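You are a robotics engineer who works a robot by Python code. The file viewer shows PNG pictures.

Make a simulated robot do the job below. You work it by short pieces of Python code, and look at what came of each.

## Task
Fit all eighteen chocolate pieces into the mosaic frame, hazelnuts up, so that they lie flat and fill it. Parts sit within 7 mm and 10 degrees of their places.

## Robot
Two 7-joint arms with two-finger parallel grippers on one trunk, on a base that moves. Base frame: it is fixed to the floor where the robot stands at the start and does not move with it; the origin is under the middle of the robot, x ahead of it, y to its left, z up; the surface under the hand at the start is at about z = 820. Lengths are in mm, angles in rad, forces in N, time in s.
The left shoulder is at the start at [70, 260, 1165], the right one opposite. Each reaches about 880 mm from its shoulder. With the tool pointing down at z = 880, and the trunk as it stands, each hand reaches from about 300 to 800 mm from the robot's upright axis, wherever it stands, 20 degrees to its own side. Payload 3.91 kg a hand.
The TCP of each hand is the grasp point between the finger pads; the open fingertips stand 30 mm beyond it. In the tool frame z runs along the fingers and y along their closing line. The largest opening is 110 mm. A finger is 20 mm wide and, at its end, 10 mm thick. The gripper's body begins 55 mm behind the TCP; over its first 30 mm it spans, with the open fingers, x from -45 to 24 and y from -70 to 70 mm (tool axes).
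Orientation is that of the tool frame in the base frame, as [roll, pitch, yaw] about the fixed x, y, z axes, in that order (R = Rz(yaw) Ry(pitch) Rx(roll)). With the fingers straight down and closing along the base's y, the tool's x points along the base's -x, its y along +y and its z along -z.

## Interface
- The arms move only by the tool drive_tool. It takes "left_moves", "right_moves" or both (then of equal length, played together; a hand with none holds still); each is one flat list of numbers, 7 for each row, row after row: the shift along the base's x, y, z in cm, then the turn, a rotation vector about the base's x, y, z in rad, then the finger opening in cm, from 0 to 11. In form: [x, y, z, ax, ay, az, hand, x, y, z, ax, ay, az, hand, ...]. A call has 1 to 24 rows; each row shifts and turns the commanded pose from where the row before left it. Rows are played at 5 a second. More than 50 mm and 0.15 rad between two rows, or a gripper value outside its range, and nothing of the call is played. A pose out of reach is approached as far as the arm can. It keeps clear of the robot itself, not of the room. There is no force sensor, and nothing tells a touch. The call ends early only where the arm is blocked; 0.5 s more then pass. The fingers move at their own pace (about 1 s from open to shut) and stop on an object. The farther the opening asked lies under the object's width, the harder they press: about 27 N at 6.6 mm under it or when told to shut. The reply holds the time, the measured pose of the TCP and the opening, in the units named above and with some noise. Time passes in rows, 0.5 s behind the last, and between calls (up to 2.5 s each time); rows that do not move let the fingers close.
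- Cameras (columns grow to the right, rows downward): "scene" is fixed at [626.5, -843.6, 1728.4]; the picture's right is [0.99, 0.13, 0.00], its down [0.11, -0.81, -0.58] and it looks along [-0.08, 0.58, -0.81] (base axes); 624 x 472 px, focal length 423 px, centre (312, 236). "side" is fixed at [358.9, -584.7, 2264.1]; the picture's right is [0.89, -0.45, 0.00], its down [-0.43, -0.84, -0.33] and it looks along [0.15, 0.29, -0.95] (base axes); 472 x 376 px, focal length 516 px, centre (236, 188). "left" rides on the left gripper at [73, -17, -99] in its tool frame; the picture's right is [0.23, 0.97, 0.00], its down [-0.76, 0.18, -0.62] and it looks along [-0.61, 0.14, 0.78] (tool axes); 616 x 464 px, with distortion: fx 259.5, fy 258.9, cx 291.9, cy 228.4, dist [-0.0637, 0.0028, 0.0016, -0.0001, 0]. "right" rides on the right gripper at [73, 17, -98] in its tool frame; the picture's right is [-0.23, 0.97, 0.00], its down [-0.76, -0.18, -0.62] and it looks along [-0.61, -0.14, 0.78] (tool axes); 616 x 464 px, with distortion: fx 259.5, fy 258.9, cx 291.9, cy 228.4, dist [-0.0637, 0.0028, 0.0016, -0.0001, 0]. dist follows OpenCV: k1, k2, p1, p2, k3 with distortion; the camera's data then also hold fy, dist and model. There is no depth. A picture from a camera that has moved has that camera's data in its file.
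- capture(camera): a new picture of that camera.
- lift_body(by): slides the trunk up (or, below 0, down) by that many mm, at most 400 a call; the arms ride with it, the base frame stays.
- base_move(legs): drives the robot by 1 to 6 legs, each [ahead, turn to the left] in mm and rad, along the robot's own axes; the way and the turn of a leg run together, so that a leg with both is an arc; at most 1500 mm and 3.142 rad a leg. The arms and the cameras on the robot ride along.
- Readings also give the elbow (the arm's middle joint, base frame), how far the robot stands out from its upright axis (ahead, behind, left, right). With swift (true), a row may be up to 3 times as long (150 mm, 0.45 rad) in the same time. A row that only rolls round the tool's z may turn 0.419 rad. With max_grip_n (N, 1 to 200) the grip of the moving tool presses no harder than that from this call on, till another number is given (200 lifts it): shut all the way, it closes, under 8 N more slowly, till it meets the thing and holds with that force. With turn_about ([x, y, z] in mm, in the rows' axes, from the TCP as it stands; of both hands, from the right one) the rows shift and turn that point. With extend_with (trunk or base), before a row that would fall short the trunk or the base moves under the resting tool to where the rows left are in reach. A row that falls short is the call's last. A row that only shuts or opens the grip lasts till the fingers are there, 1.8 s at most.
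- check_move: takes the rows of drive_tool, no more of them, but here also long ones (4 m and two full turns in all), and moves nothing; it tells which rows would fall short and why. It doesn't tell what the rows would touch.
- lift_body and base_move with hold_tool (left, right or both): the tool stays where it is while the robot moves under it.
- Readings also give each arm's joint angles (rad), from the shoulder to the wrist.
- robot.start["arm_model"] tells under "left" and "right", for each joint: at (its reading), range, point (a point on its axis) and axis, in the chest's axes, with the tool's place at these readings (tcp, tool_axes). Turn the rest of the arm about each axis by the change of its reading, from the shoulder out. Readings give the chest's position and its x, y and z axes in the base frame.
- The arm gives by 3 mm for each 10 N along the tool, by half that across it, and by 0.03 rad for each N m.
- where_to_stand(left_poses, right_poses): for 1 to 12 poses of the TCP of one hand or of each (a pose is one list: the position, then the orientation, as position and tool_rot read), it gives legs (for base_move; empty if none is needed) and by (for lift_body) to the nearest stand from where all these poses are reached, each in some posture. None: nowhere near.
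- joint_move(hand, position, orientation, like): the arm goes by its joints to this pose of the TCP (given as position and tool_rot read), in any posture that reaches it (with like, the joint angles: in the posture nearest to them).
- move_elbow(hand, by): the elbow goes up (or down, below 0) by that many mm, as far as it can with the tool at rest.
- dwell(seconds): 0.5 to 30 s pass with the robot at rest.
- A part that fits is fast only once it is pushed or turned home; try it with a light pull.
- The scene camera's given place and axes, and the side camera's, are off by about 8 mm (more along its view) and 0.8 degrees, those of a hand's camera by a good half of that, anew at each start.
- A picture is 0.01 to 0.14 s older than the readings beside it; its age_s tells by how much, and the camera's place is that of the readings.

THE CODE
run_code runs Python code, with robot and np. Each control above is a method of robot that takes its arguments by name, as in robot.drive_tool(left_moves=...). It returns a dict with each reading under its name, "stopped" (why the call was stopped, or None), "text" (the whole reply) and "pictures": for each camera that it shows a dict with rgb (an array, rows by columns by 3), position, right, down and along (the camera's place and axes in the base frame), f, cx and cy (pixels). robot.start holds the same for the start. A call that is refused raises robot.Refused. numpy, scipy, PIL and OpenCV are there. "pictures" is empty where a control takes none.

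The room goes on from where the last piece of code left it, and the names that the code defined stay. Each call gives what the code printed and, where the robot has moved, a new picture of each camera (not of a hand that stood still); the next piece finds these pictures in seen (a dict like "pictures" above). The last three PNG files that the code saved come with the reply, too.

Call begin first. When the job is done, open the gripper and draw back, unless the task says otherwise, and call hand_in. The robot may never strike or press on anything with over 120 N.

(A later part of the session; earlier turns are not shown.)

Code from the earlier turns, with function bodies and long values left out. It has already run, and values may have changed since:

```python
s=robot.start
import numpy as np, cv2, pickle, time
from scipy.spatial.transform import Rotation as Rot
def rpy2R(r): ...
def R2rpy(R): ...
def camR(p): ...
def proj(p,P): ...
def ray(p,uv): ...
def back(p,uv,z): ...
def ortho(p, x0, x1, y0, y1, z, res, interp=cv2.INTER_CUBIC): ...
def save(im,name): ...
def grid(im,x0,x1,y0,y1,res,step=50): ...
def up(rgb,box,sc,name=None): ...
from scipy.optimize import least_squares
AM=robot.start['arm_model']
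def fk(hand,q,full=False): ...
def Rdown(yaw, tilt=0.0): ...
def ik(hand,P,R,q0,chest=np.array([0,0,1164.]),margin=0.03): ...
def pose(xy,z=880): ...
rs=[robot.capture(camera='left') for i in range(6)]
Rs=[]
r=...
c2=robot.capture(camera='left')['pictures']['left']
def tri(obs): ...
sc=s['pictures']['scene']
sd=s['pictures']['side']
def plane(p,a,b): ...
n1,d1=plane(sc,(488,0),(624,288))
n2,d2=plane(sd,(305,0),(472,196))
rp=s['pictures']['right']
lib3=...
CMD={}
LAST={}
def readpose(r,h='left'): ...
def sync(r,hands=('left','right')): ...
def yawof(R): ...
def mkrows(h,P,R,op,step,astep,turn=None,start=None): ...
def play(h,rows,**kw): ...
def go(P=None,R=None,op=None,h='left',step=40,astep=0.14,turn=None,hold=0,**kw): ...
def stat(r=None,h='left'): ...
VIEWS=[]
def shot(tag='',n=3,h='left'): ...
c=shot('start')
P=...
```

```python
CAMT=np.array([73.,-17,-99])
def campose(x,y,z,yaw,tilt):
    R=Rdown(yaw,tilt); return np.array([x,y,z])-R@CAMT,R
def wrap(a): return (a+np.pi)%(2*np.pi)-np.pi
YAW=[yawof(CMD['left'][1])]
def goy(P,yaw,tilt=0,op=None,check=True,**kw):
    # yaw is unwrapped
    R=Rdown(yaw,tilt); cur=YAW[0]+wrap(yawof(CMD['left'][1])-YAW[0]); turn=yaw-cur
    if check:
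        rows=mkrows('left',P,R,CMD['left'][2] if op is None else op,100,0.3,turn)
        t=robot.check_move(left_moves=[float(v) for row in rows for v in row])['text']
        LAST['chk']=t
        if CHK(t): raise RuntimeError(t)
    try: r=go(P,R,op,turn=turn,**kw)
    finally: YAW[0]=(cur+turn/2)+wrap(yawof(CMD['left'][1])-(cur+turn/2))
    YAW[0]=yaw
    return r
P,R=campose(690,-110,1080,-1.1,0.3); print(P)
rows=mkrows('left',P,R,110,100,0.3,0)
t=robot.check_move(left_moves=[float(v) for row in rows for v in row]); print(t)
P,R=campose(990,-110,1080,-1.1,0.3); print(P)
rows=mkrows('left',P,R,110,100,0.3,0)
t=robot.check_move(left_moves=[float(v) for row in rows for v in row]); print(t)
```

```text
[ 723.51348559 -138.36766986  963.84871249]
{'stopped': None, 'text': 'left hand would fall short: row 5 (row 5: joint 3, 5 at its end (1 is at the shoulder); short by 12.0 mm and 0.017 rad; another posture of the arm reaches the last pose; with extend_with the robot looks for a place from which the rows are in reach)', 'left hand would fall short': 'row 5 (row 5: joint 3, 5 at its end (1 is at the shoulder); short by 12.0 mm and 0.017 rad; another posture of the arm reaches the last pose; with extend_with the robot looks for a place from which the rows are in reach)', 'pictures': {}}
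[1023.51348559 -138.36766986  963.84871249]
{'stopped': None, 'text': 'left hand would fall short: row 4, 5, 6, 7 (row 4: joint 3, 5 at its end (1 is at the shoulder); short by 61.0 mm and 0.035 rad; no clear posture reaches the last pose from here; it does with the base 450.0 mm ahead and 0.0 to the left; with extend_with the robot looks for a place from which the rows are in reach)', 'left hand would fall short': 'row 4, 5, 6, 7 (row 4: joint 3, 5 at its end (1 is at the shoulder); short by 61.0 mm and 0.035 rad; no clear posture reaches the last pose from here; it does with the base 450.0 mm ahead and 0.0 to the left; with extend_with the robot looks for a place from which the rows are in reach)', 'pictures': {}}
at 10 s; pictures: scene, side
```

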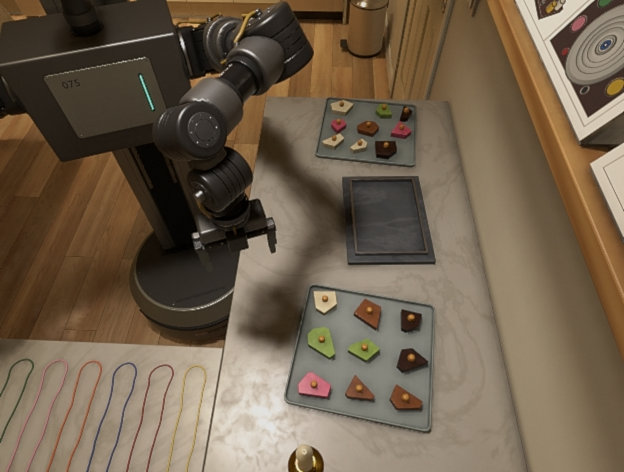

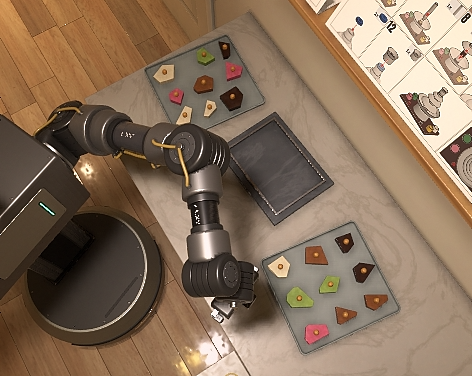

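```python
def CHK(t): return 'would fall short' in t
rg=np.array(AM['left']['range'])
def tochest(P,R,base):
    x,y,hd,cz=base; Rz=Rot.from_euler('z',hd).as_matrix()
    return Rz.T@(np.array(P,float)-[x,y,cz]),Rz.T@R
def ikm(P,R,base,q0,w=8):
    p,r=tochest(P,R,base); mid=rg.mean(1); half=(rg[:,1]-rg[:,0])/2
    def f(q):
        a,b=fk('left',q); m=half-np.abs(q-mid)
        return np.r_[a-p,200*Rot.from_matrix(b@r.T).as_rotvec(),0.5*np.exp(-m[:6]*3)]
    o=least_squares(f,np.clip(q0,rg[:,0]+.01,rg[:,1]-.01),bounds=(rg[:,0],rg[:,1]),max_nfev=150)
    q=o.x; return q,np.linalg.norm(o.fun[:6]),(half-np.abs(q-mid))[:6].min()
rng=np.random.default_rng(0)
for cz in (1164,1280):
  base=(0,0,-1.103,cz)
  for P in [(560,310,880),(780,320,880),(640,-40,880),(800,-230,880),(720,-130,960)]:
    sols=[]
    for k in range(14):
        q0=rg[:,0]+rng.random(7)*(rg[:,1]-rg[:,0]); q0[6]=0
        q,e,m=ikm(P,Rdown(-2.0),base,q0)
        if e<0.5 and not any(np.abs(q-s_[0]).max()<0.4 for s_ in sols): sols.append((q,m))
    for q,m in sols: print(cz,P,q.round(2),round(m,2),'elbow z',round(fk('left',q,True)[2][3][2]+cz))
```

```text
1164 (560, 310, 880) [-0.39  2.11 -1.9   2.08  0.67  0.11  0.55] 0.43 elbow z 1325
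1164 (560, 310, 880) [2.39 1.08 1.34 2.07 0.95 0.07 0.59] 0.44 elbow z 1280
1164 (780, 320, 880) [2.4  1.2  1.57 1.18 0.9  0.54 1.25] 0.56 elbow z 1244
1164 (780, 320, 880) [-0.16  1.98 -1.59  1.29  0.23  0.68  0.81] 0.58 elbow z 1286
1164 (780, 320, 880) [ 0.36  1.98 -1.58  1.27 -0.46  0.66  0.38] 0.59 elbow z 1277
1164 (640, -40, 880) [-0.35  2.   -0.23  2.09 -0.86  0.08  1.25] 0.43 elbow z 1295
1164 (640, -40, 880) [1.98 0.27 2.05 2.09 0.87 0.08 1.53] 0.43 elbow z 1294
1164 (800, -230, 880) [-1.15  2.47  0.06  1.1  -0.45  0.76  1.32] 0.0 elbow z 1257
1164 (800, -230, 880) [1.77 0.4  2.21 0.91 1.07 0.57 2.41] 0.35 elbow z 1212
1164 (800, -230, 880) [ 1.75  0.82 -2.26  0.82 -1.23  0.46  0.71] 0.24 elbow z 1195
1164 (720, -130, 960) [-0.6   2.18  0.12  1.68 -0.96  0.43  1.15] 0.38 elbow z 1329
1164 (720, -130, 960) [2.11 0.22 2.07 1.69 0.89 0.45 1.88] 0.5 elbow z 1337
1164 (720, -130, 960) [ 2.29  1.19 -2.4   1.61 -1.42  0.24  1.  ] 0.05 elbow z 1252
1280 (560, 310, 880) [ 2.2   1.29  1.77  1.92  0.75 -0.09  0.67] 0.6 elbow z 1319
1280 (560, 310, 880) [-0.29  1.85 -1.78  1.93  0.48 -0.05  0.58] 0.58 elbow z 1354
1280 (560, 310, 880) [ 0.85  2.08 -2.25  1.94 -0.22 -0.03  0.36] 0.32 elbow z 1375
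1280 (780, 320, 880) [1.68 1.36 2.29 0.98 0.85 0.44 1.32] 0.27 elbow z 1266
1280 (780, 320, 880) [-0.04  1.72 -1.56  1.12  0.05  0.6   0.7 ] 0.84 elbow z 1307
1280 (780, 320, 880) [2.32 1.4  2.01 1.08 0.47 0.56 1.01] 0.55 elbow z 1295
1280 (640, -40, 880) [ 1.61  0.28  2.16  1.91  0.99 -0.15  1.69] 0.41 elbow z 1278
1280 (640, -40, 880) [-0.94  1.96  0.03  1.93 -0.6  -0.07  1.2 ] 0.21 elbow z 1340
1280 (640, -40, 880) [ 1.35  1.47 -1.86  1.9  -1.09 -0.18  1.06] 0.37 elbow z 1257
1280 (800, -230, 880) [ 0.81  0.54  0.55  0.69 -0.93 -1.67 -0.71] 0.34 elbow z 1080
1280 (800, -230, 880) [ 0.86  0.43  0.25  0.7   0.92 -1.67 -2.3 ] 0.34 elbow z 1080
1280 (800, -230, 880) [1.44 0.49 2.27 0.55 1.1  0.47 2.62] 0.29 elbow z 1220
1280 (800, -230, 880) [ 1.44  0.74 -2.16  0.59 -1.07  0.49  0.68] 0.4 elbow z 1224
1280 (720, -130, 960) [ 1.84  1.23 -2.17  1.56 -1.22  0.09  0.99] 0.24 elbow z 1303
1280 (720, -130, 960) [-0.92  2.17  0.13  1.64 -0.68  0.3   1.22] 0.23 elbow z 1388
1280 (720, -130, 960) [1.81 0.25 2.12 1.6  0.96 0.21 1.96] 0.45 elbow z 1350
at 10 s; pictures: none, as the robot has not moved
```

```python
print('edge L',back(c,np.array([[220.,127],[260,63],[296,3],[110,60]]),820))
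print('edge R',back(seen['right'] if 'right' in seen else s['pictures']['right'],np.array([[132.,64],[275,1]]),820))
print('edge side',back(sd,np.array([[85.,97],[160,222],[238,352]]),820))
sdn=seen['side']
for z in (150,200,250,300):
    pts=back(sdn,np.array([[165.,280],[95,213],[25,275],[100,343],[145,232],[148,325]]),z)
    A=np.c_[2*pts[:,:2],np.ones(6)];x=np.linalg.lstsq(A,(pts[:,:2]**2).sum(1),rcond=None)[0]
    print(z,x[:2],np.sqrt(x[2]+x[0]**2+x[1]**2))
r=robot.lift_body(by=90); sync(r); print(r['text'])
```

```text
edge L [[ 375.51184603 -538.72421365  820.        ]
 [ 372.25661602 -439.75276267  820.        ]
 [ 367.12001213 -366.11519879  820.        ]
 [ 222.76659653 -552.83883881  820.        ]]
edge R [[-299.54667408 -583.35042703  820.        ]
 [-132.42346763 -480.4749901   820.        ]]
edge side [[ 299.89117278  345.43752117  820.        ]
 [ 342.49099745 -133.51267348  820.        ]
 [ 379.99143486 -555.1304134   820.        ]]
150 [  2.48537481 -18.68993845] 279.27007257497786
200 [ 10.91483948 -32.07648737] 272.6651325869219
250 [ 19.34430415 -45.46303629] 266.060192598866
300 [ 27.77376882 -58.84958522] 259.4552526108101
clock: 11.5
left_position: [428.6, -448.4, 1175.3]
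left_tool_rot: [3.14, -0.002, 2.043]
left_opening: 109.8
left_joint angles: [2.11, 0.246, -1.983, 1.307, -1.463, 0.571, 2.553]
left_elbow: [468.1, -207.8, 1437.3]
right_position: [-89.4, -577.1, 1190.4]
right_tool_rot: [-3.142, -0.002, 2.042]
right_opening: 110.1
right_joint angles: [2.358, 0.756, -2.073, 1.911, -1.464, 0.541, 2.613]
right_elbow: [-313.7, -484.1, 1452.5]
trunk travel left (down, up): [-765.0, 175.0]
robot x, y, heading: [-2.6, 1.5, -1.103]
stands out: [647.0, 284.0, 405.0, 579.0]
chest position: [-0.7, -0.9, 1253.8]
chest axes: [[0.454, -0.891, -0.0007], [0.891, 0.454, 0.0002], [0.0002, -0.0007, 1.0]]
at 12 s; pictures: scene, right, left, side
```

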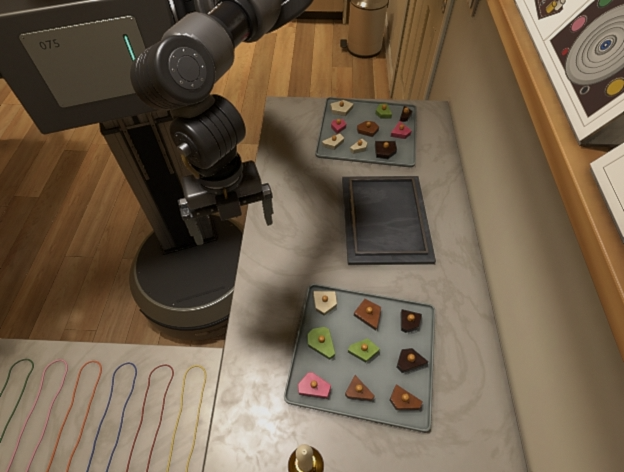

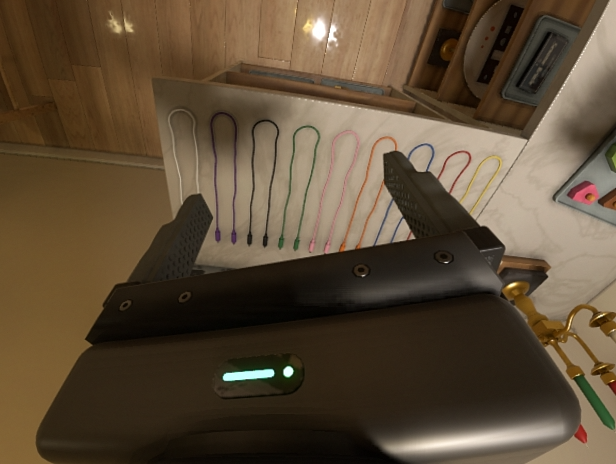

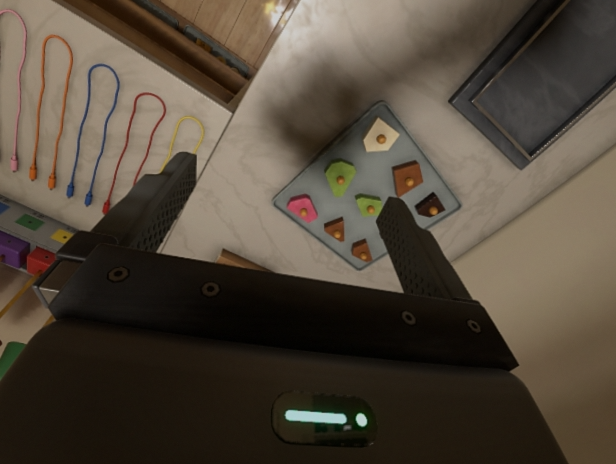

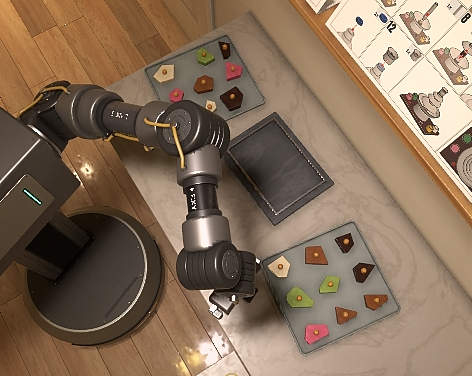

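```python
r=robot.base_move(legs=[[45,0]]); print(r['stopped'],r['robot x, y, heading'])
r=robot.dwell(seconds=1); sync(r); stat()
goy([520,-300,1020],-1.1); stat()
goy([660,-150,990],-1.1); stat(); v=shot('frame')
P,R=campose(690,-110,1060,-1.1,0.25)
goy(P,-1.1,0.25,hold=2); stat(); v=shot('frame')
up(v['rgb'],(0,0,616,330),2,'a.png')
```

```text
None [23.1, -39.2, -1.092]
P [ 448.7 -487.2 1175.8] err [0. 0. 0.] aerr [0. 0. 0.] op 109.8 q [2.11, 0.246, -1.983, 1.307, -1.463, 0.572, 2.552] cz 1254.0
P [ 520.2 -300.2 1018.5] err [ 0.2 -0.2 -1.5] aerr [ 0.0025 -0.0005  0.0014] op 109.8 q [2.035, 0.787, -2.173, 2.075, -1.189, 0.161, 2.791] cz 1253.8
P [ 661.  -149.6  990.7] err [1.  0.4 0.7] aerr [ 0.0025 -0.0005  0.0014] op 109.8 q [2.189, 1.307, -2.342, 1.976, -1.356, 0.073, 2.185] cz 1252.5
P [ 725.5 -143.5  946.2] err [-0.6 -0.   0.2] aerr [0.0002 0.0018 0.0008] op 109.8 q [1.944, 1.077, -2.424, 1.477, -1.307, 0.307, 1.888] cz 1257.4
at 20 s; pictures: scene, right, left, side, a.png
```

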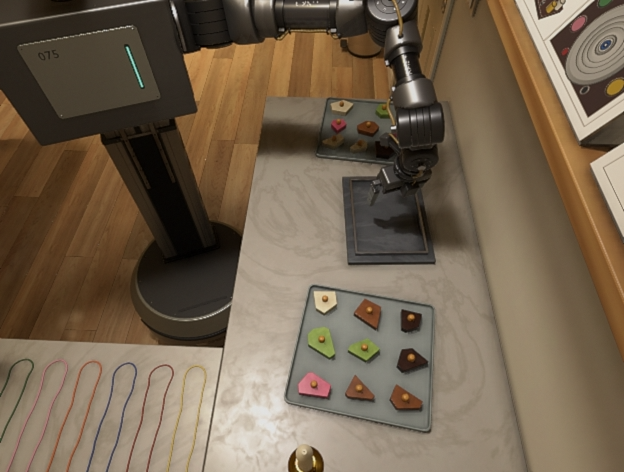

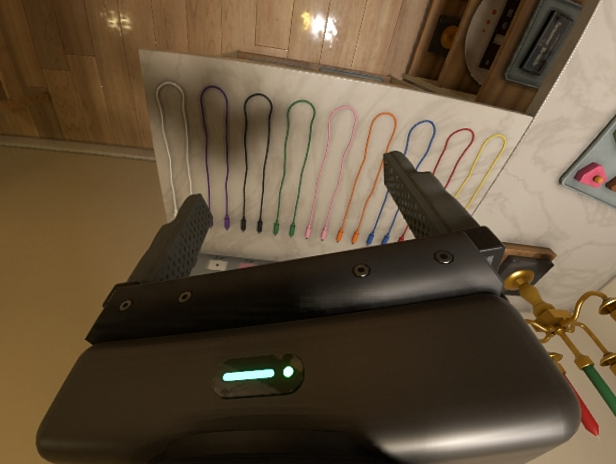

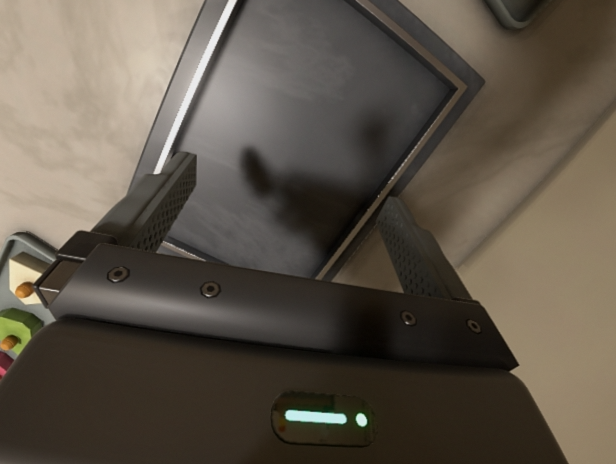

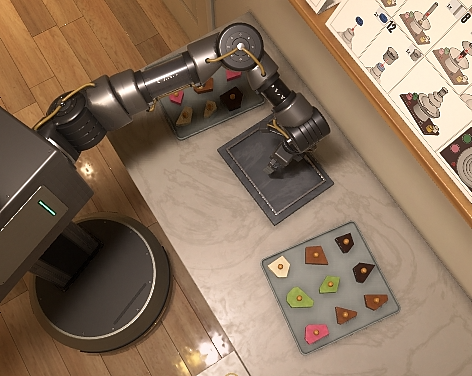

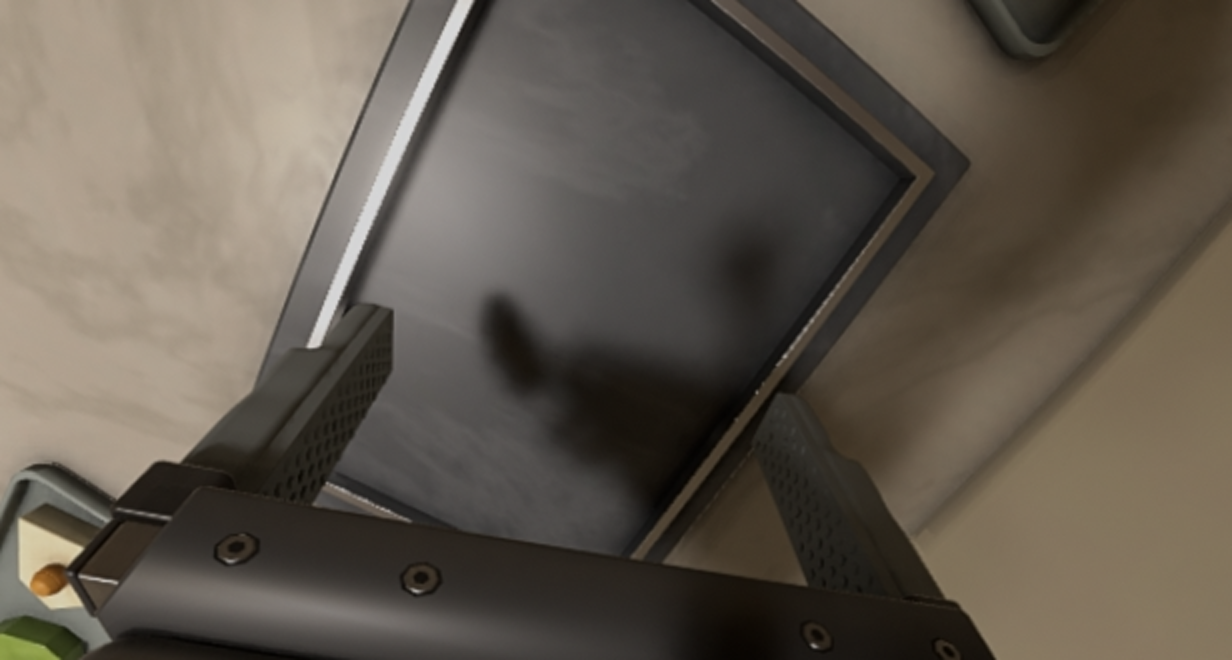

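```python
def stat(r=None,h='left'):
    r=r or LAST['r']; P,R=readpose(r,h)
    print('P',P,'err',(P-CMD[h][0]).round(1),'aerr',Rot.from_matrix(R@CMD[h][1].T).as_rotvec().round(4),'op',r[h+'_opening'],'q',np.round(r[h+'_joint angles'],2),'elb',r[h+'_elbow'],'cz',r['chest position'][2])
def view(x,y,z,yaw,tilt,tag):
    P,R=campose(x,y,z,yaw,tilt)
    try:
        goy(P,yaw,tilt,hold=2)
    except RuntimeError as e:
        print('skip',x,y,z,yaw,tilt,str(e)[:200]); return None
    stat(); return shot(tag)
def sheet(vs,name,cols=3,box=(0,0,616,300),sc=1):
    ims=[np.ascontiguousarray(up(v['rgb'],box,sc)) for v in vs]
    for im,v in zip(ims,vs): cv2.putText(im,str(v['id']),(5,20),0,0.7,(255,255,0),2)
    while len(ims)%cols: ims.append(np.zeros_like(ims[0]))
    save(np.vstack([np.hstack(ims[i:i+cols]) for i in range(0,len(ims),cols)]),name)
n0=len(VIEWS)
view(660,-40,1080,-1.1,0.25,'frame')
for x,y in [(560,140),(650,140),(720,140),(750,230),(650,230),(560,230),(560,310),(680,310),(750,310)]:
    view(x,y,1035,-1.1,0.25,'L')
sheet(VIEWS[n0:],'a.png')
```

```text
P [696.1 -73.6 966.3] err [-0.  -0.1  0.3] aerr [-0.0034  0.      0.0018] op 109.8 q [ 2.16  1.31 -2.47  1.74 -1.46  0.18  1.92] elb [655.9, 78.5, 1301.7] cz 1255.9
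skip 560 140 1035 -1.1 0.25 left hand would fall short: row 1, 2, 3 (row 1: joint 3, 5 at its end (1 is at the shoulder); short by 50.0 mm and 0.0 rad; another posture of the arm reaches the last pose; with extend_with the robot
skip 650 140 1035 -1.1 0.25 left hand would fall short: row 1, 2 (row 1: joint 3, 5 at its end (1 is at the shoulder); short by 73.0 mm and 0.0 rad; another posture of the arm reaches the last pose; with extend_with the robot lo
skip 720 140 1035 -1.1 0.25 left hand would fall short: row 1, 2 (row 1: joint 3, 5 at its end (1 is at the shoulder); short by 74.0 mm and 0.0 rad; another posture of the arm reaches the last pose; with extend_with the robot lo
skip 750 230 1035 -1.1 0.25 left hand would fall short: row 1, 2, 3 (row 1: joint 3, 5 at its end (1 is at the shoulder); short by 76.0 mm and 0.0 rad; another posture of the arm reaches the last pose; with extend_with the robot
skip 650 230 1035 -1.1 0.25 left hand would fall short: row 1, 2, 3 (row 1: joint 3, 5 at its end (1 is at the shoulder); short by 75.0 mm and 0.0 rad; another posture of the arm reaches the last pose; with extend_with the robot
skip 560 230 1035 -1.1 0.25 left hand would fall short: row 1, 2, 3 (row 1: joint 3, 5 at its end (1 is at the shoulder); short by 81.0 mm and 0.0 rad; another posture of the arm reaches the last pose; with extend_with the robot
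skip 560 310 1035 -1.1 0.25 left hand would fall short: row 1, 2, 3, 4 (row 1: joint 3, 5 at its end (1 is at the shoulder); short by 76.0 mm and 0.0 rad; another posture of the arm reaches the last pose; with extend_with the ro
skip 680 310 1035 -1.1 0.25 left hand would fall short: row 1, 2, 3, 4 (row 1: joint 3, 5 at its end (1 is at the shoulder); short by 72.0 mm and 0.0 rad; another posture of the arm reaches the last pose; with extend_with the ro
skip 750 310 1035 -1.1 0.25 left hand would fall short: row 1, 2, 3, 4 (row 1: joint 3, 5 at its end (1 is at the shoulder); short by 73.0 mm and 0.0 rad; another posture of the arm reaches the last pose; with extend_with the ro
at 22 s; pictures: scene, left, side, a.png
```

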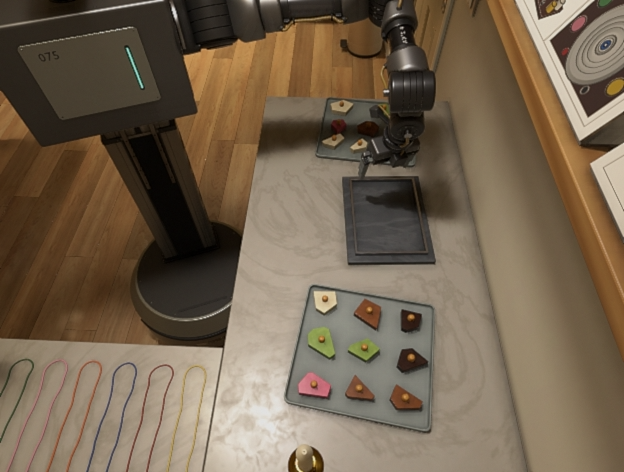

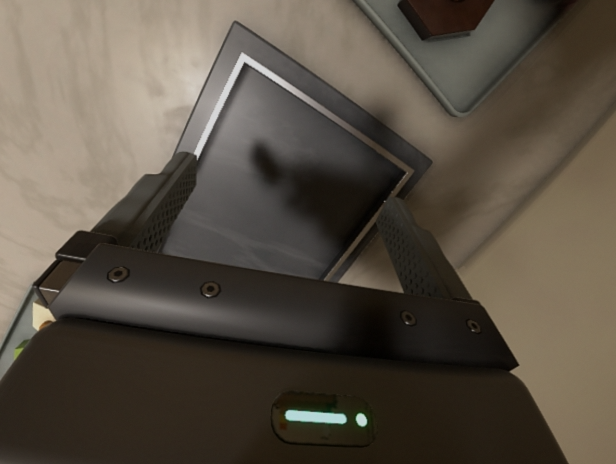

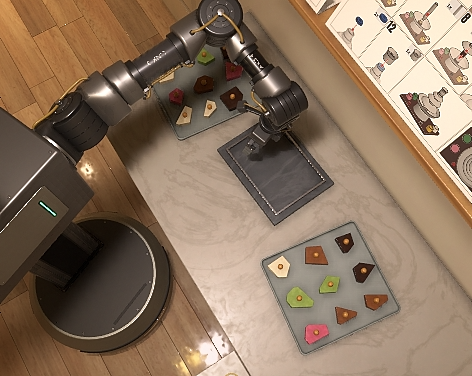

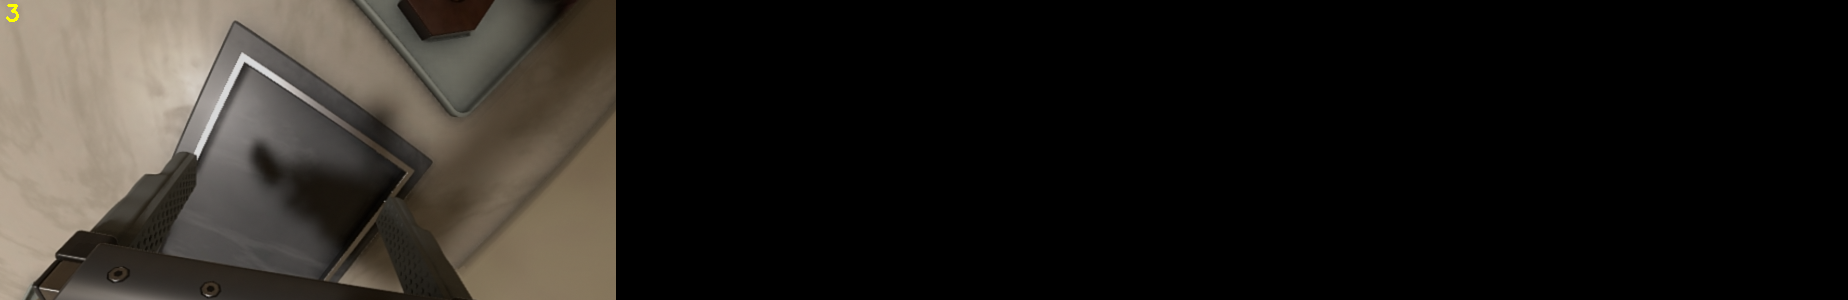

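```python
def fkf(q):
    R=np.eye(3); t=np.zeros(3)
    for i in range(7):
        K=_K[i]; th=q[i]-_at[i]; Ri=np.eye(3)+np.sin(th)*K+(1-np.cos(th))*_K2[i]
        t=t+R@(_p[i]-Ri@_p[i]); R=R@Ri
    return R@_tcp+t,R@_T
_a=np.array(AM['left']['axis']);_a/=np.linalg.norm(_a,axis=1,keepdims=True)
_K=[np.array([[0,-a[2],a[1]],[a[2],0,-a[0]],[-a[1],a[0],0]]) for a in _a];_K2=[k@k for k in _K]
_at=np.array(AM['left']['at']);_p=np.array(AM['left']['point']);_tcp=np.array(AM['left']['tcp']);_T=np.array(AM['left']['tool_axes']).T
def marg(p,q0):
    mid=rg.mean(1)[:6]; half=((rg[:,1]-rg[:,0])/2)[:6]
    def f(q):
        a,b=fkf(np.r_[q,0]); m=half-np.abs(q-mid)
        return np.r_[a-p,200*(b[:,2]-[0,0,-1]),0.5*np.exp(-m*4)]
    o=least_squares(f,q0,bounds=(rg[:6,0],rg[:6,1]),max_nfev=80)
    return o.x,np.linalg.norm(o.fun[:6]),(half-np.abs(o.x-mid)).min()
for dz in (230,300,370,440,500):
    print('shoulder above TCP',dz)
    for D in (350,420,490,560,600,630):
        q=np.array([1.8,0.6,-2.1,1.5,-1.1,0.3]);row=''
        for psi in (-0.3,0,0.3,0.6,0.9,1.2,1.5):
            q,e,m=marg(np.array([70+D*np.cos(psi),260+D*np.sin(psi),-dz]),q)
            row+=(' %5.2f/%4.1f/%3.1f'%(m,q[0],q[1]) if e<1 else '       --      ')
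        print(D,row)
```

```text
shoulder above TCP 230
350   0.25/ 2.0/0.3  0.25/ 2.1/0.6  0.25/ 2.1/0.9  0.09/ 2.3/1.3       --             --        0.25/ 0.8/2.3
420   0.44/ 2.0/0.3  0.36/ 2.0/0.6  0.27/ 2.1/0.9  0.12/ 2.2/1.2       --             --             --      
490   0.42/ 2.0/0.2  0.35/ 2.0/0.5  0.27/ 2.0/0.8  0.16/ 2.1/1.1       --             --             --      
560   0.38/ 1.9/0.1  0.33/ 1.9/0.3  0.26/ 1.9/0.6  0.18/ 2.0/0.9  0.05/ 2.2/1.2       --             --      
600   0.33/ 1.9/-0.1  0.29/ 1.8/0.2  0.24/ 1.9/0.5  0.18/ 1.9/0.8  0.09/ 2.0/1.1       --             --      
630   0.19/ 1.8/-0.2  0.17/ 1.8/0.1  0.14/ 1.8/0.4  0.10/ 1.8/0.7  0.04/ 1.8/0.9       --             --      
shoulder above TCP 300
350   0.31/ 1.9/0.3  0.31/ 1.9/0.6  0.30/ 1.9/0.9  0.19/ 2.0/1.3  0.31/-0.0/1.8  0.30/ 0.2/2.1  0.30/ 0.5/2.2
420   0.43/ 1.8/0.3  0.38/ 1.8/0.6  0.32/ 1.9/0.9  0.23/ 2.0/1.2  0.02/ 1.9/1.6  0.48/ 0.6/1.9  0.43/ 0.6/2.1
490   0.42/ 1.8/0.2  0.38/ 1.8/0.5  0.33/ 1.8/0.8  0.26/ 1.9/1.1  0.12/ 2.0/1.4  0.48/ 0.4/1.9  0.50/ 0.5/2.1
560   0.39/ 1.8/0.1  0.36/ 1.8/0.4  0.32/ 1.8/0.7  0.28/ 1.8/1.0  0.19/ 1.9/1.3  0.15/ 0.3/1.6  0.63/ 0.6/1.9
600   0.34/ 1.7/-0.1  0.33/ 1.7/0.2  0.30/ 1.7/0.5  0.27/ 1.7/0.8  0.22/ 1.8/1.1  0.12/ 1.9/1.4  0.33/ 0.9/1.8
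630   0.19/ 1.6/-0.2  0.21/ 1.6/0.1  0.20/ 1.6/0.4  0.20/ 1.6/0.7  0.20/ 1.6/1.0  0.20/ 1.6/1.2  0.18/ 1.4/1.5
shoulder above TCP 370
350   0.41/ 1.7/0.3  0.39/ 1.7/0.6  0.36/ 1.7/0.9  0.32/ 1.7/1.3  0.28/ 1.2/1.6  0.40/ 0.6/1.8  0.39/ 0.3/2.0
420   0.43/ 1.7/0.3  0.41/ 1.7/0.6  0.38/ 1.7/0.9  0.34/ 1.7/1.2  0.29/ 1.6/1.5  0.53/ 0.8/1.8  0.59/ 0.4/2.0
490   0.43/ 1.6/0.2  0.41/ 1.6/0.5  0.39/ 1.6/0.8  0.36/ 1.7/1.1  0.32/ 1.6/1.4  0.43/ 1.0/1.7  0.65/ 0.4/1.9
560   0.40/ 1.6/0.0  0.39/ 1.6/0.3  0.38/ 1.6/0.6  0.37/ 1.6/0.9  0.35/ 1.6/1.2  0.32/ 1.4/1.5  0.72/ 0.9/1.8
600   0.30/ 1.5/-0.1  0.36/ 1.5/0.2  0.36/ 1.5/0.5  0.36/ 1.5/0.8  0.36/ 1.5/1.1  0.36/ 1.4/1.4  0.74/ 0.7/1.7
630   0.04/ 1.5/-0.3  0.07/ 1.5/0.0  0.10/ 1.5/0.3  0.14/ 1.5/0.6  0.19/ 1.4/0.9  0.30/ 1.3/1.2  0.58/ 0.7/1.6
shoulder above TCP 440
350   0.42/ 1.5/0.3  0.43/ 1.5/0.6  0.44/ 1.4/0.9  0.46/ 1.3/1.2  0.52/ 1.1/1.5  0.54/ 0.6/1.7  0.52/ 0.2/1.8
420   0.44/ 1.5/0.3  0.45/ 1.5/0.6  0.45/ 1.4/0.9  0.47/ 1.4/1.1  0.51/ 1.2/1.4  0.75/ 0.6/1.7  0.75/ 0.2/1.8
490   0.44/ 1.5/0.2  0.45/ 1.5/0.5  0.46/ 1.5/0.7  0.47/ 1.4/1.0  0.50/ 1.3/1.3  0.67/ 0.4/1.6  0.81/ 0.0/1.8
560   0.40/ 1.4/-0.0  0.43/ 1.4/0.3  0.44/ 1.4/0.6  0.46/ 1.4/0.9  0.49/ 1.3/1.2  0.59/ 1.0/1.4  0.92/ 0.3/1.6
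600   0.20/ 1.4/-0.2  0.33/ 1.4/0.1  0.38/ 1.4/0.4  0.42/ 1.3/0.7  0.49/ 1.3/1.0  0.59/ 1.1/1.3  0.81/ 0.1/1.5
630        --             --             --             --        0.06/ 1.2/0.8  0.27/ 1.0/1.1  0.52/ 0.4/1.4
shoulder above TCP 500
350   0.44/ 1.3/0.3  0.48/ 1.3/0.6  0.51/ 1.2/0.9  0.57/ 1.1/1.1  0.68/ 0.9/1.4  0.68/ 0.2/1.6  0.67/-0.0/1.6
420   0.46/ 1.3/0.3  0.49/ 1.3/0.5  0.52/ 1.3/0.8  0.57/ 1.2/1.1  0.65/ 1.0/1.3  0.87/ 0.4/1.5  0.89/-0.0/1.6
490   0.45/ 1.3/0.1  0.49/ 1.3/0.4  0.52/ 1.3/0.7  0.56/ 1.2/1.0  0.63/ 1.1/1.2  0.80/ 0.6/1.5  0.97/-0.0/1.6
560   0.32/ 1.3/-0.1  0.46/ 1.3/0.2  0.50/ 1.3/0.5  0.54/ 1.2/0.8  0.60/ 1.1/1.1  0.74/ 0.8/1.3  0.91/ 0.1/1.5
600        --             --        0.00/ 1.2/0.3  0.11/ 1.2/0.6  0.26/ 1.1/0.8  0.42/ 0.9/1.1  0.57/ 0.3/1.4
630        --             --             --             --             --             --             --
at 22 s; pictures: none, as the robot has not moved
```

```python
r=robot.lift_body(by=80,hold_tool='left'); print(r['stopped']); sync(r); stat()
n0=len(VIEWS)
for x,y in [(560,160),(650,160),(720,160),(740,250),(650,250),(560,250),(560,330),(660,330),(730,330)]:
    view(x,y,1035,-1.1,0.25,'L')
if len(VIEWS)>n0: sheet(VIEWS[n0:],'a.png')
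```

```text
None
P [695.  -73.2 966.1] err [0. 0. 0.] aerr [0. 0. 0.] op 109.8 q [ 1.93  1.24 -2.52  1.67 -1.18  0.15  1.94] elb [662.2, 53.3, 1359.3] cz 1331.5
P [596.6 127.8 922.2] err [0.5 1.3 1.2] aerr [-0.0034  0.      0.0008] op 109.8 q [ 1.42  1.81 -2.14  2.03 -1.14 -0.22  1.74] elb [584.8, 247.3, 1327.9] cz 1333.3
P [686.  125.4 920.6] err [-0.1 -1.1 -0.4] aerr [-0.0011  0.0022  0.    ] op 109.8 q [ 1.4   1.72 -2.06  1.68 -1.16 -0.06  1.53] elb [607.4, 216.7, 1324.7] cz 1333.3
P [757.6 127.8 922.3] err [1.5 1.3 1.3] aerr [-0.002  -0.0004 -0.0004] op 109.8 q [ 1.36  1.6  -2.04  1.34 -1.15  0.09  1.34] elb [627.7, 170.8, 1318.7] cz 1333.9
P [777.4 217.8 920.2] err [ 1.3  1.3 -0.8] aerr [-0.002  -0.0004 -0.0004] op 109.8 q [ 1.26  1.65 -2.1   1.15 -1.03  0.23  1.14] elb [617.8, 194.4, 1319.9] cz 1333.9
P [688.5 216.8 918. ] err [ 2.4  0.3 -3. ] aerr [-0.0011 -0.0023 -0.001 ] op 109.8 q [ 1.36  1.86 -2.11  1.59 -1.07 -0.02  1.3 ] elb [574.4, 259.6, 1332.6] cz 1330.5
P [596.8 218.4 920. ] err [ 0.7  1.9 -1. ] aerr [-0.0011 -0.0023 -0.001 ] op 109.8 q [ 1.38  2.01 -2.17  1.93 -1.06 -0.21  1.44] elb [534.0, 300.0, 1341.2] cz 1332.3
P [597.4 297.  919.1] err [ 1.3  0.5 -1.9] aerr [-0.002  -0.0004 -0.0004] op 109.8 q [ 1.33  2.13 -2.2   1.79 -0.96 -0.13  1.19] elb [498.9, 328.2, 1353.2] cz 1326.6
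P [697.5 297.3 919.9] err [ 1.4  0.8 -1.1] aerr [-0.002  -0.0004 -0.0004] op 109.8 q [ 1.34  1.92 -2.2   1.4  -0.97  0.09  1.09] elb [560.2, 277.6, 1337.6] cz 1332.2
P [767.  297.6 922.3] err [0.9 1.1 1.3] aerr [-0.002  -0.0004 -0.0004] op 109.8 q [ 1.32  1.72 -2.29  1.06 -0.92  0.33  1.02] elb [604.4, 221.2, 1319.7] cz 1332.9
at 35 s; pictures: scene, right, left, side, a.png
```

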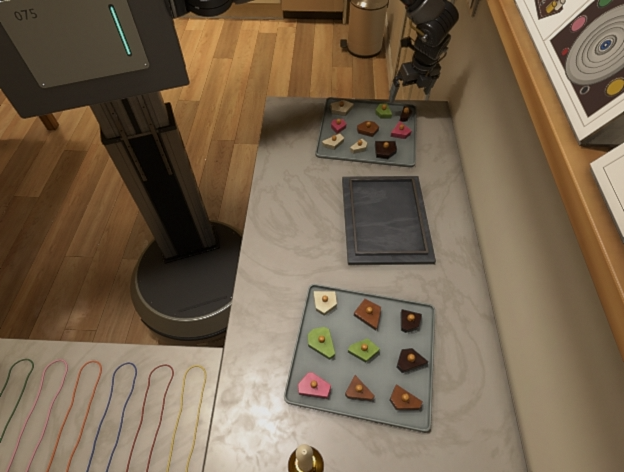

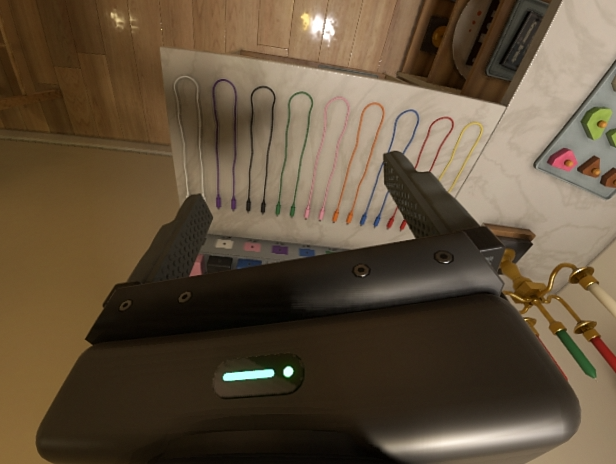

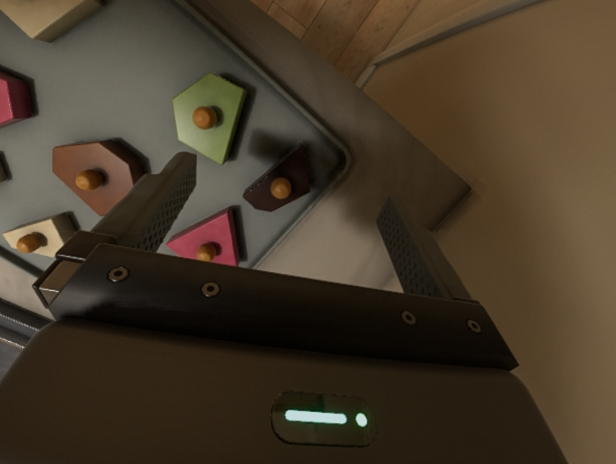

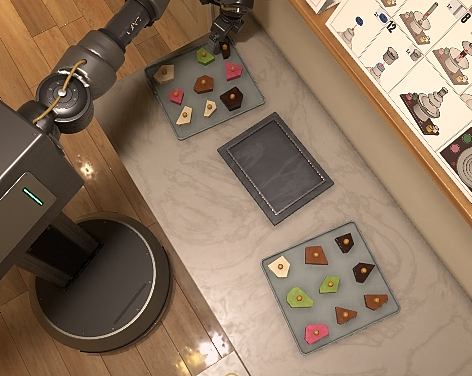

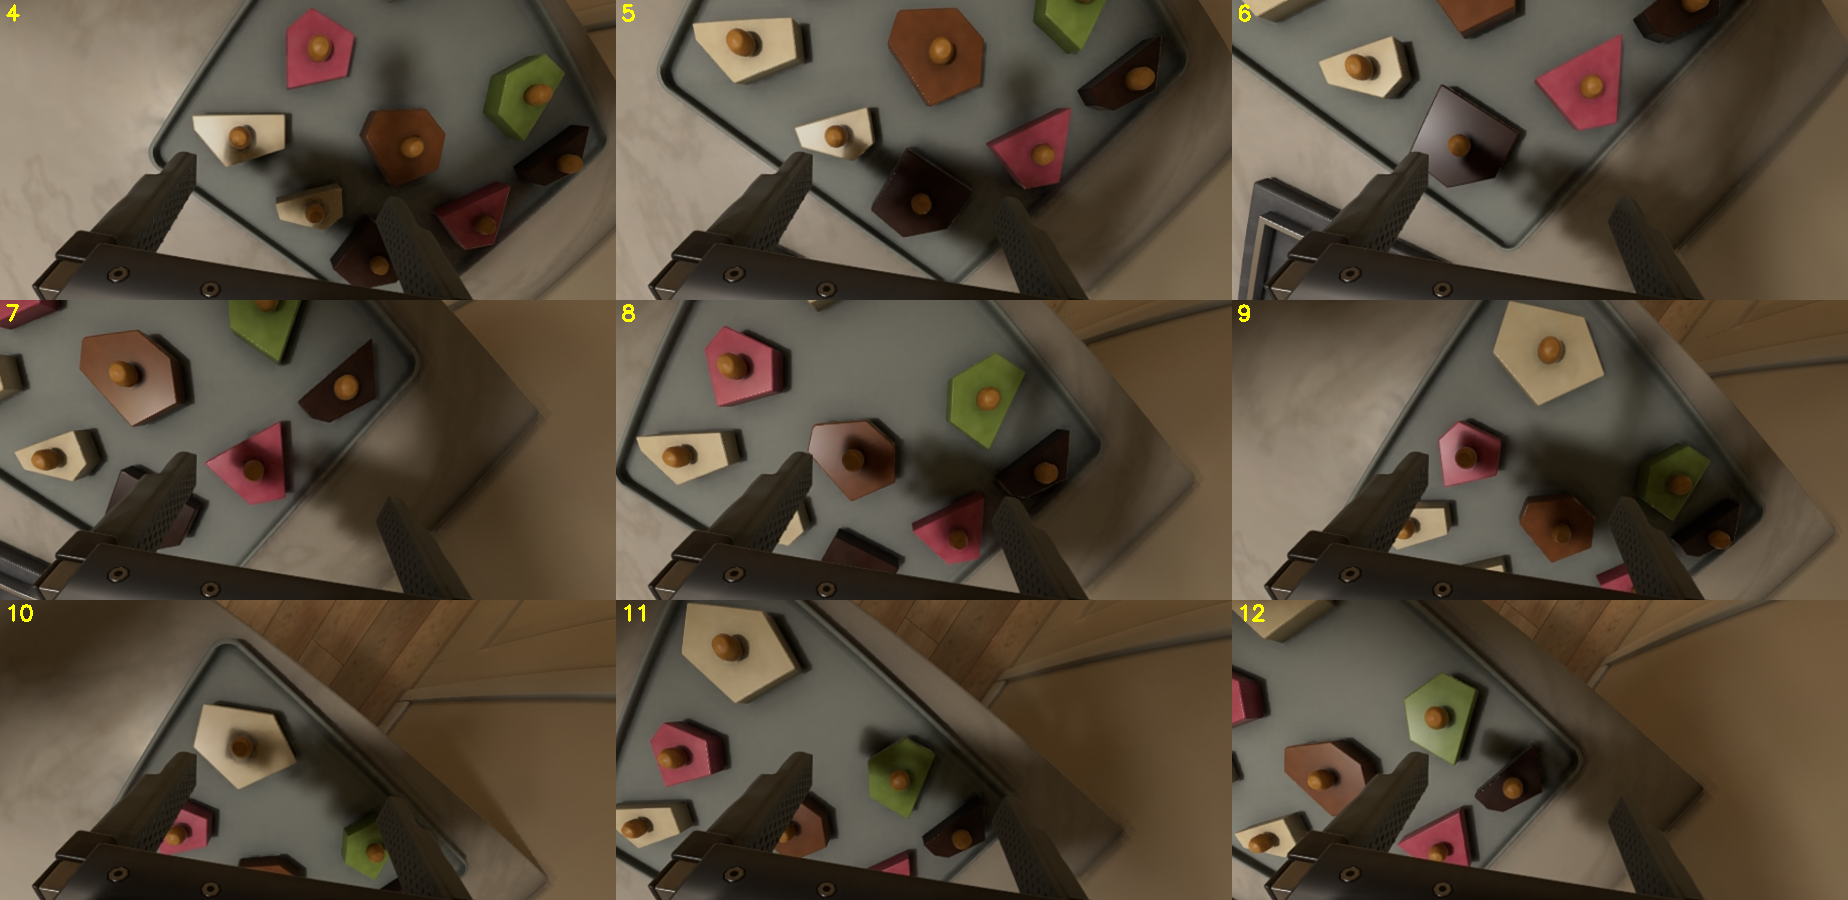

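```python
def viewT(P,yaw,tilt,tag):
    try: goy(P,yaw,tilt,hold=3)
    except RuntimeError as e:
        print('skip',P,yaw,tilt,str(e)[:200]); return None
    stat(); return shot(tag)
n0=len(VIEWS)
viewT([680,220,960],-1.1,0,'L')
viewT([660,220,950],0.0,0,'L')
viewT([730,220,940],0.0,0.2,'L')
viewT([640,220,990],0.3,0,'L')
viewT([660,200,950],-2.0,0,'L')
viewT([660,220,960],-3.1,0,'L')
viewT([700,260,930],-3.1,0.3,'L')
viewT([700,170,930],-3.1,0.3,'L')
viewT([580,220,930],-3.1,0.3,'L')
viewT([660,260,960],-4.2,0,'L')
viewT([660,180,930],-4.6,0.2,'L')
viewT([660,280,990],-4.6,0.3,'L')
if len(VIEWS)>n0: sheet(VIEWS[n0:],'a.png')
```

```text
P [680.7 219.4 958.1] err [ 0.7 -0.6 -1.9] aerr [-0.0012  0.0001 -0.0016] op 109.8 q [ 1.42  2.1  -2.    1.72 -1.    0.    1.16] elb [510.5, 320.4, 1351.9] cz 1337.0
P [661.7 219.7 950.1] err [ 1.7 -0.3  0.1] aerr [ 0.0016 -0.002   0.0006] op 109.8 q [ 1.58  2.18 -2.03  1.76 -1.12 -0.09  2.24] elb [485.6, 339.1, 1319.7] cz 1334.7
P [731.5 219.8 939.1] err [ 1.5 -0.2 -0.9] aerr [ 0.0006  0.005  -0.0017] op 109.8 q [ 1.56  1.85 -2.16  1.23 -1.18  0.29  2.07] elb [581.0, 255.2, 1315.4] cz 1334.7
P [641.4 219.  989.4] err [ 1.4 -1.  -0.6] aerr [-0.0034  0.0021  0.0006] op 109.8 q [ 1.52  2.25 -1.88  1.89 -1.23 -0.07  2.59] elb [461.5, 351.1, 1336.2] cz 1335.9
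P [663.1 198.8 949.4] err [ 3.1 -1.2 -0.6] aerr [-0.0007  0.0032 -0.0046] op 109.8 q [ 1.35  2.07 -2.04  1.81 -0.9  -0.04  0.36] elb [520.6, 312.4, 1363.9] cz 1339.7
P [661.5 218.4 958.9] err [ 1.5 -1.6 -1.1] aerr [ 0.0037 -0.0019 -0.0026] op 109.8 q [ 1.17  2.08 -2.    1.8  -0.77  0.02 -0.74] elb [521.4, 308.8, 1392.2] cz 1344.4
P [702.1 258.7 929.9] err [ 2.1 -1.3 -0.1] aerr [ 0.0005  0.001  -0.0034] op 109.8 q [ 1.3   2.14 -2.22  1.75 -0.45 -0.18 -0.9 ] elb [495.7, 331.4, 1365.2] cz 1335.8
P [700.6 169.9 930.1] err [ 0.6 -0.1  0.1] aerr [ 0.0005  0.001  -0.0034] op 109.8 q [ 1.35  2.03 -2.17  1.88 -0.58 -0.37 -0.71] elb [529.8, 303.6, 1356.6] cz 1341.9
P [580.4 219.8 929.9] err [ 0.4 -0.2 -0.1] aerr [ 0.0005  0.001  -0.0034] op 109.8 q [ 1.33  2.31 -2.34  2.16 -0.4  -0.52 -0.91] elb [440.9, 361.9, 1366.5] cz 1329.9
P [662.3 258.8 958.6] err [ 2.3 -1.2 -1.4] aerr [-0.0017  0.0009 -0.0006] op 109.8 q [ 0.96  2.09 -2.    1.76 -0.57  0.13 -1.86] elb [524.6, 299.6, 1416.0] cz 1332.6
P [663.5 179.  929.3] err [ 3.5 -1.  -0.7] aerr [-0.0009 -0.0007  0.0025] op 109.8 q [ 1.05  2.   -2.11  1.8  -0.37  0.14 -2.18] elb [541.7, 288.2, 1394.6] cz 1336.1
P [662.3 277.9 987.2] err [ 2.3 -2.1 -2.8] aerr [ 0.0021 -0.0003  0.0016] op 109.8 q [ 1.    2.21 -2.13  1.64 -0.3   0.49 -2.36] elb [487.6, 322.1, 1429.0] cz 1331.3
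at 59 s; pictures: scene, left, side, a.png
```

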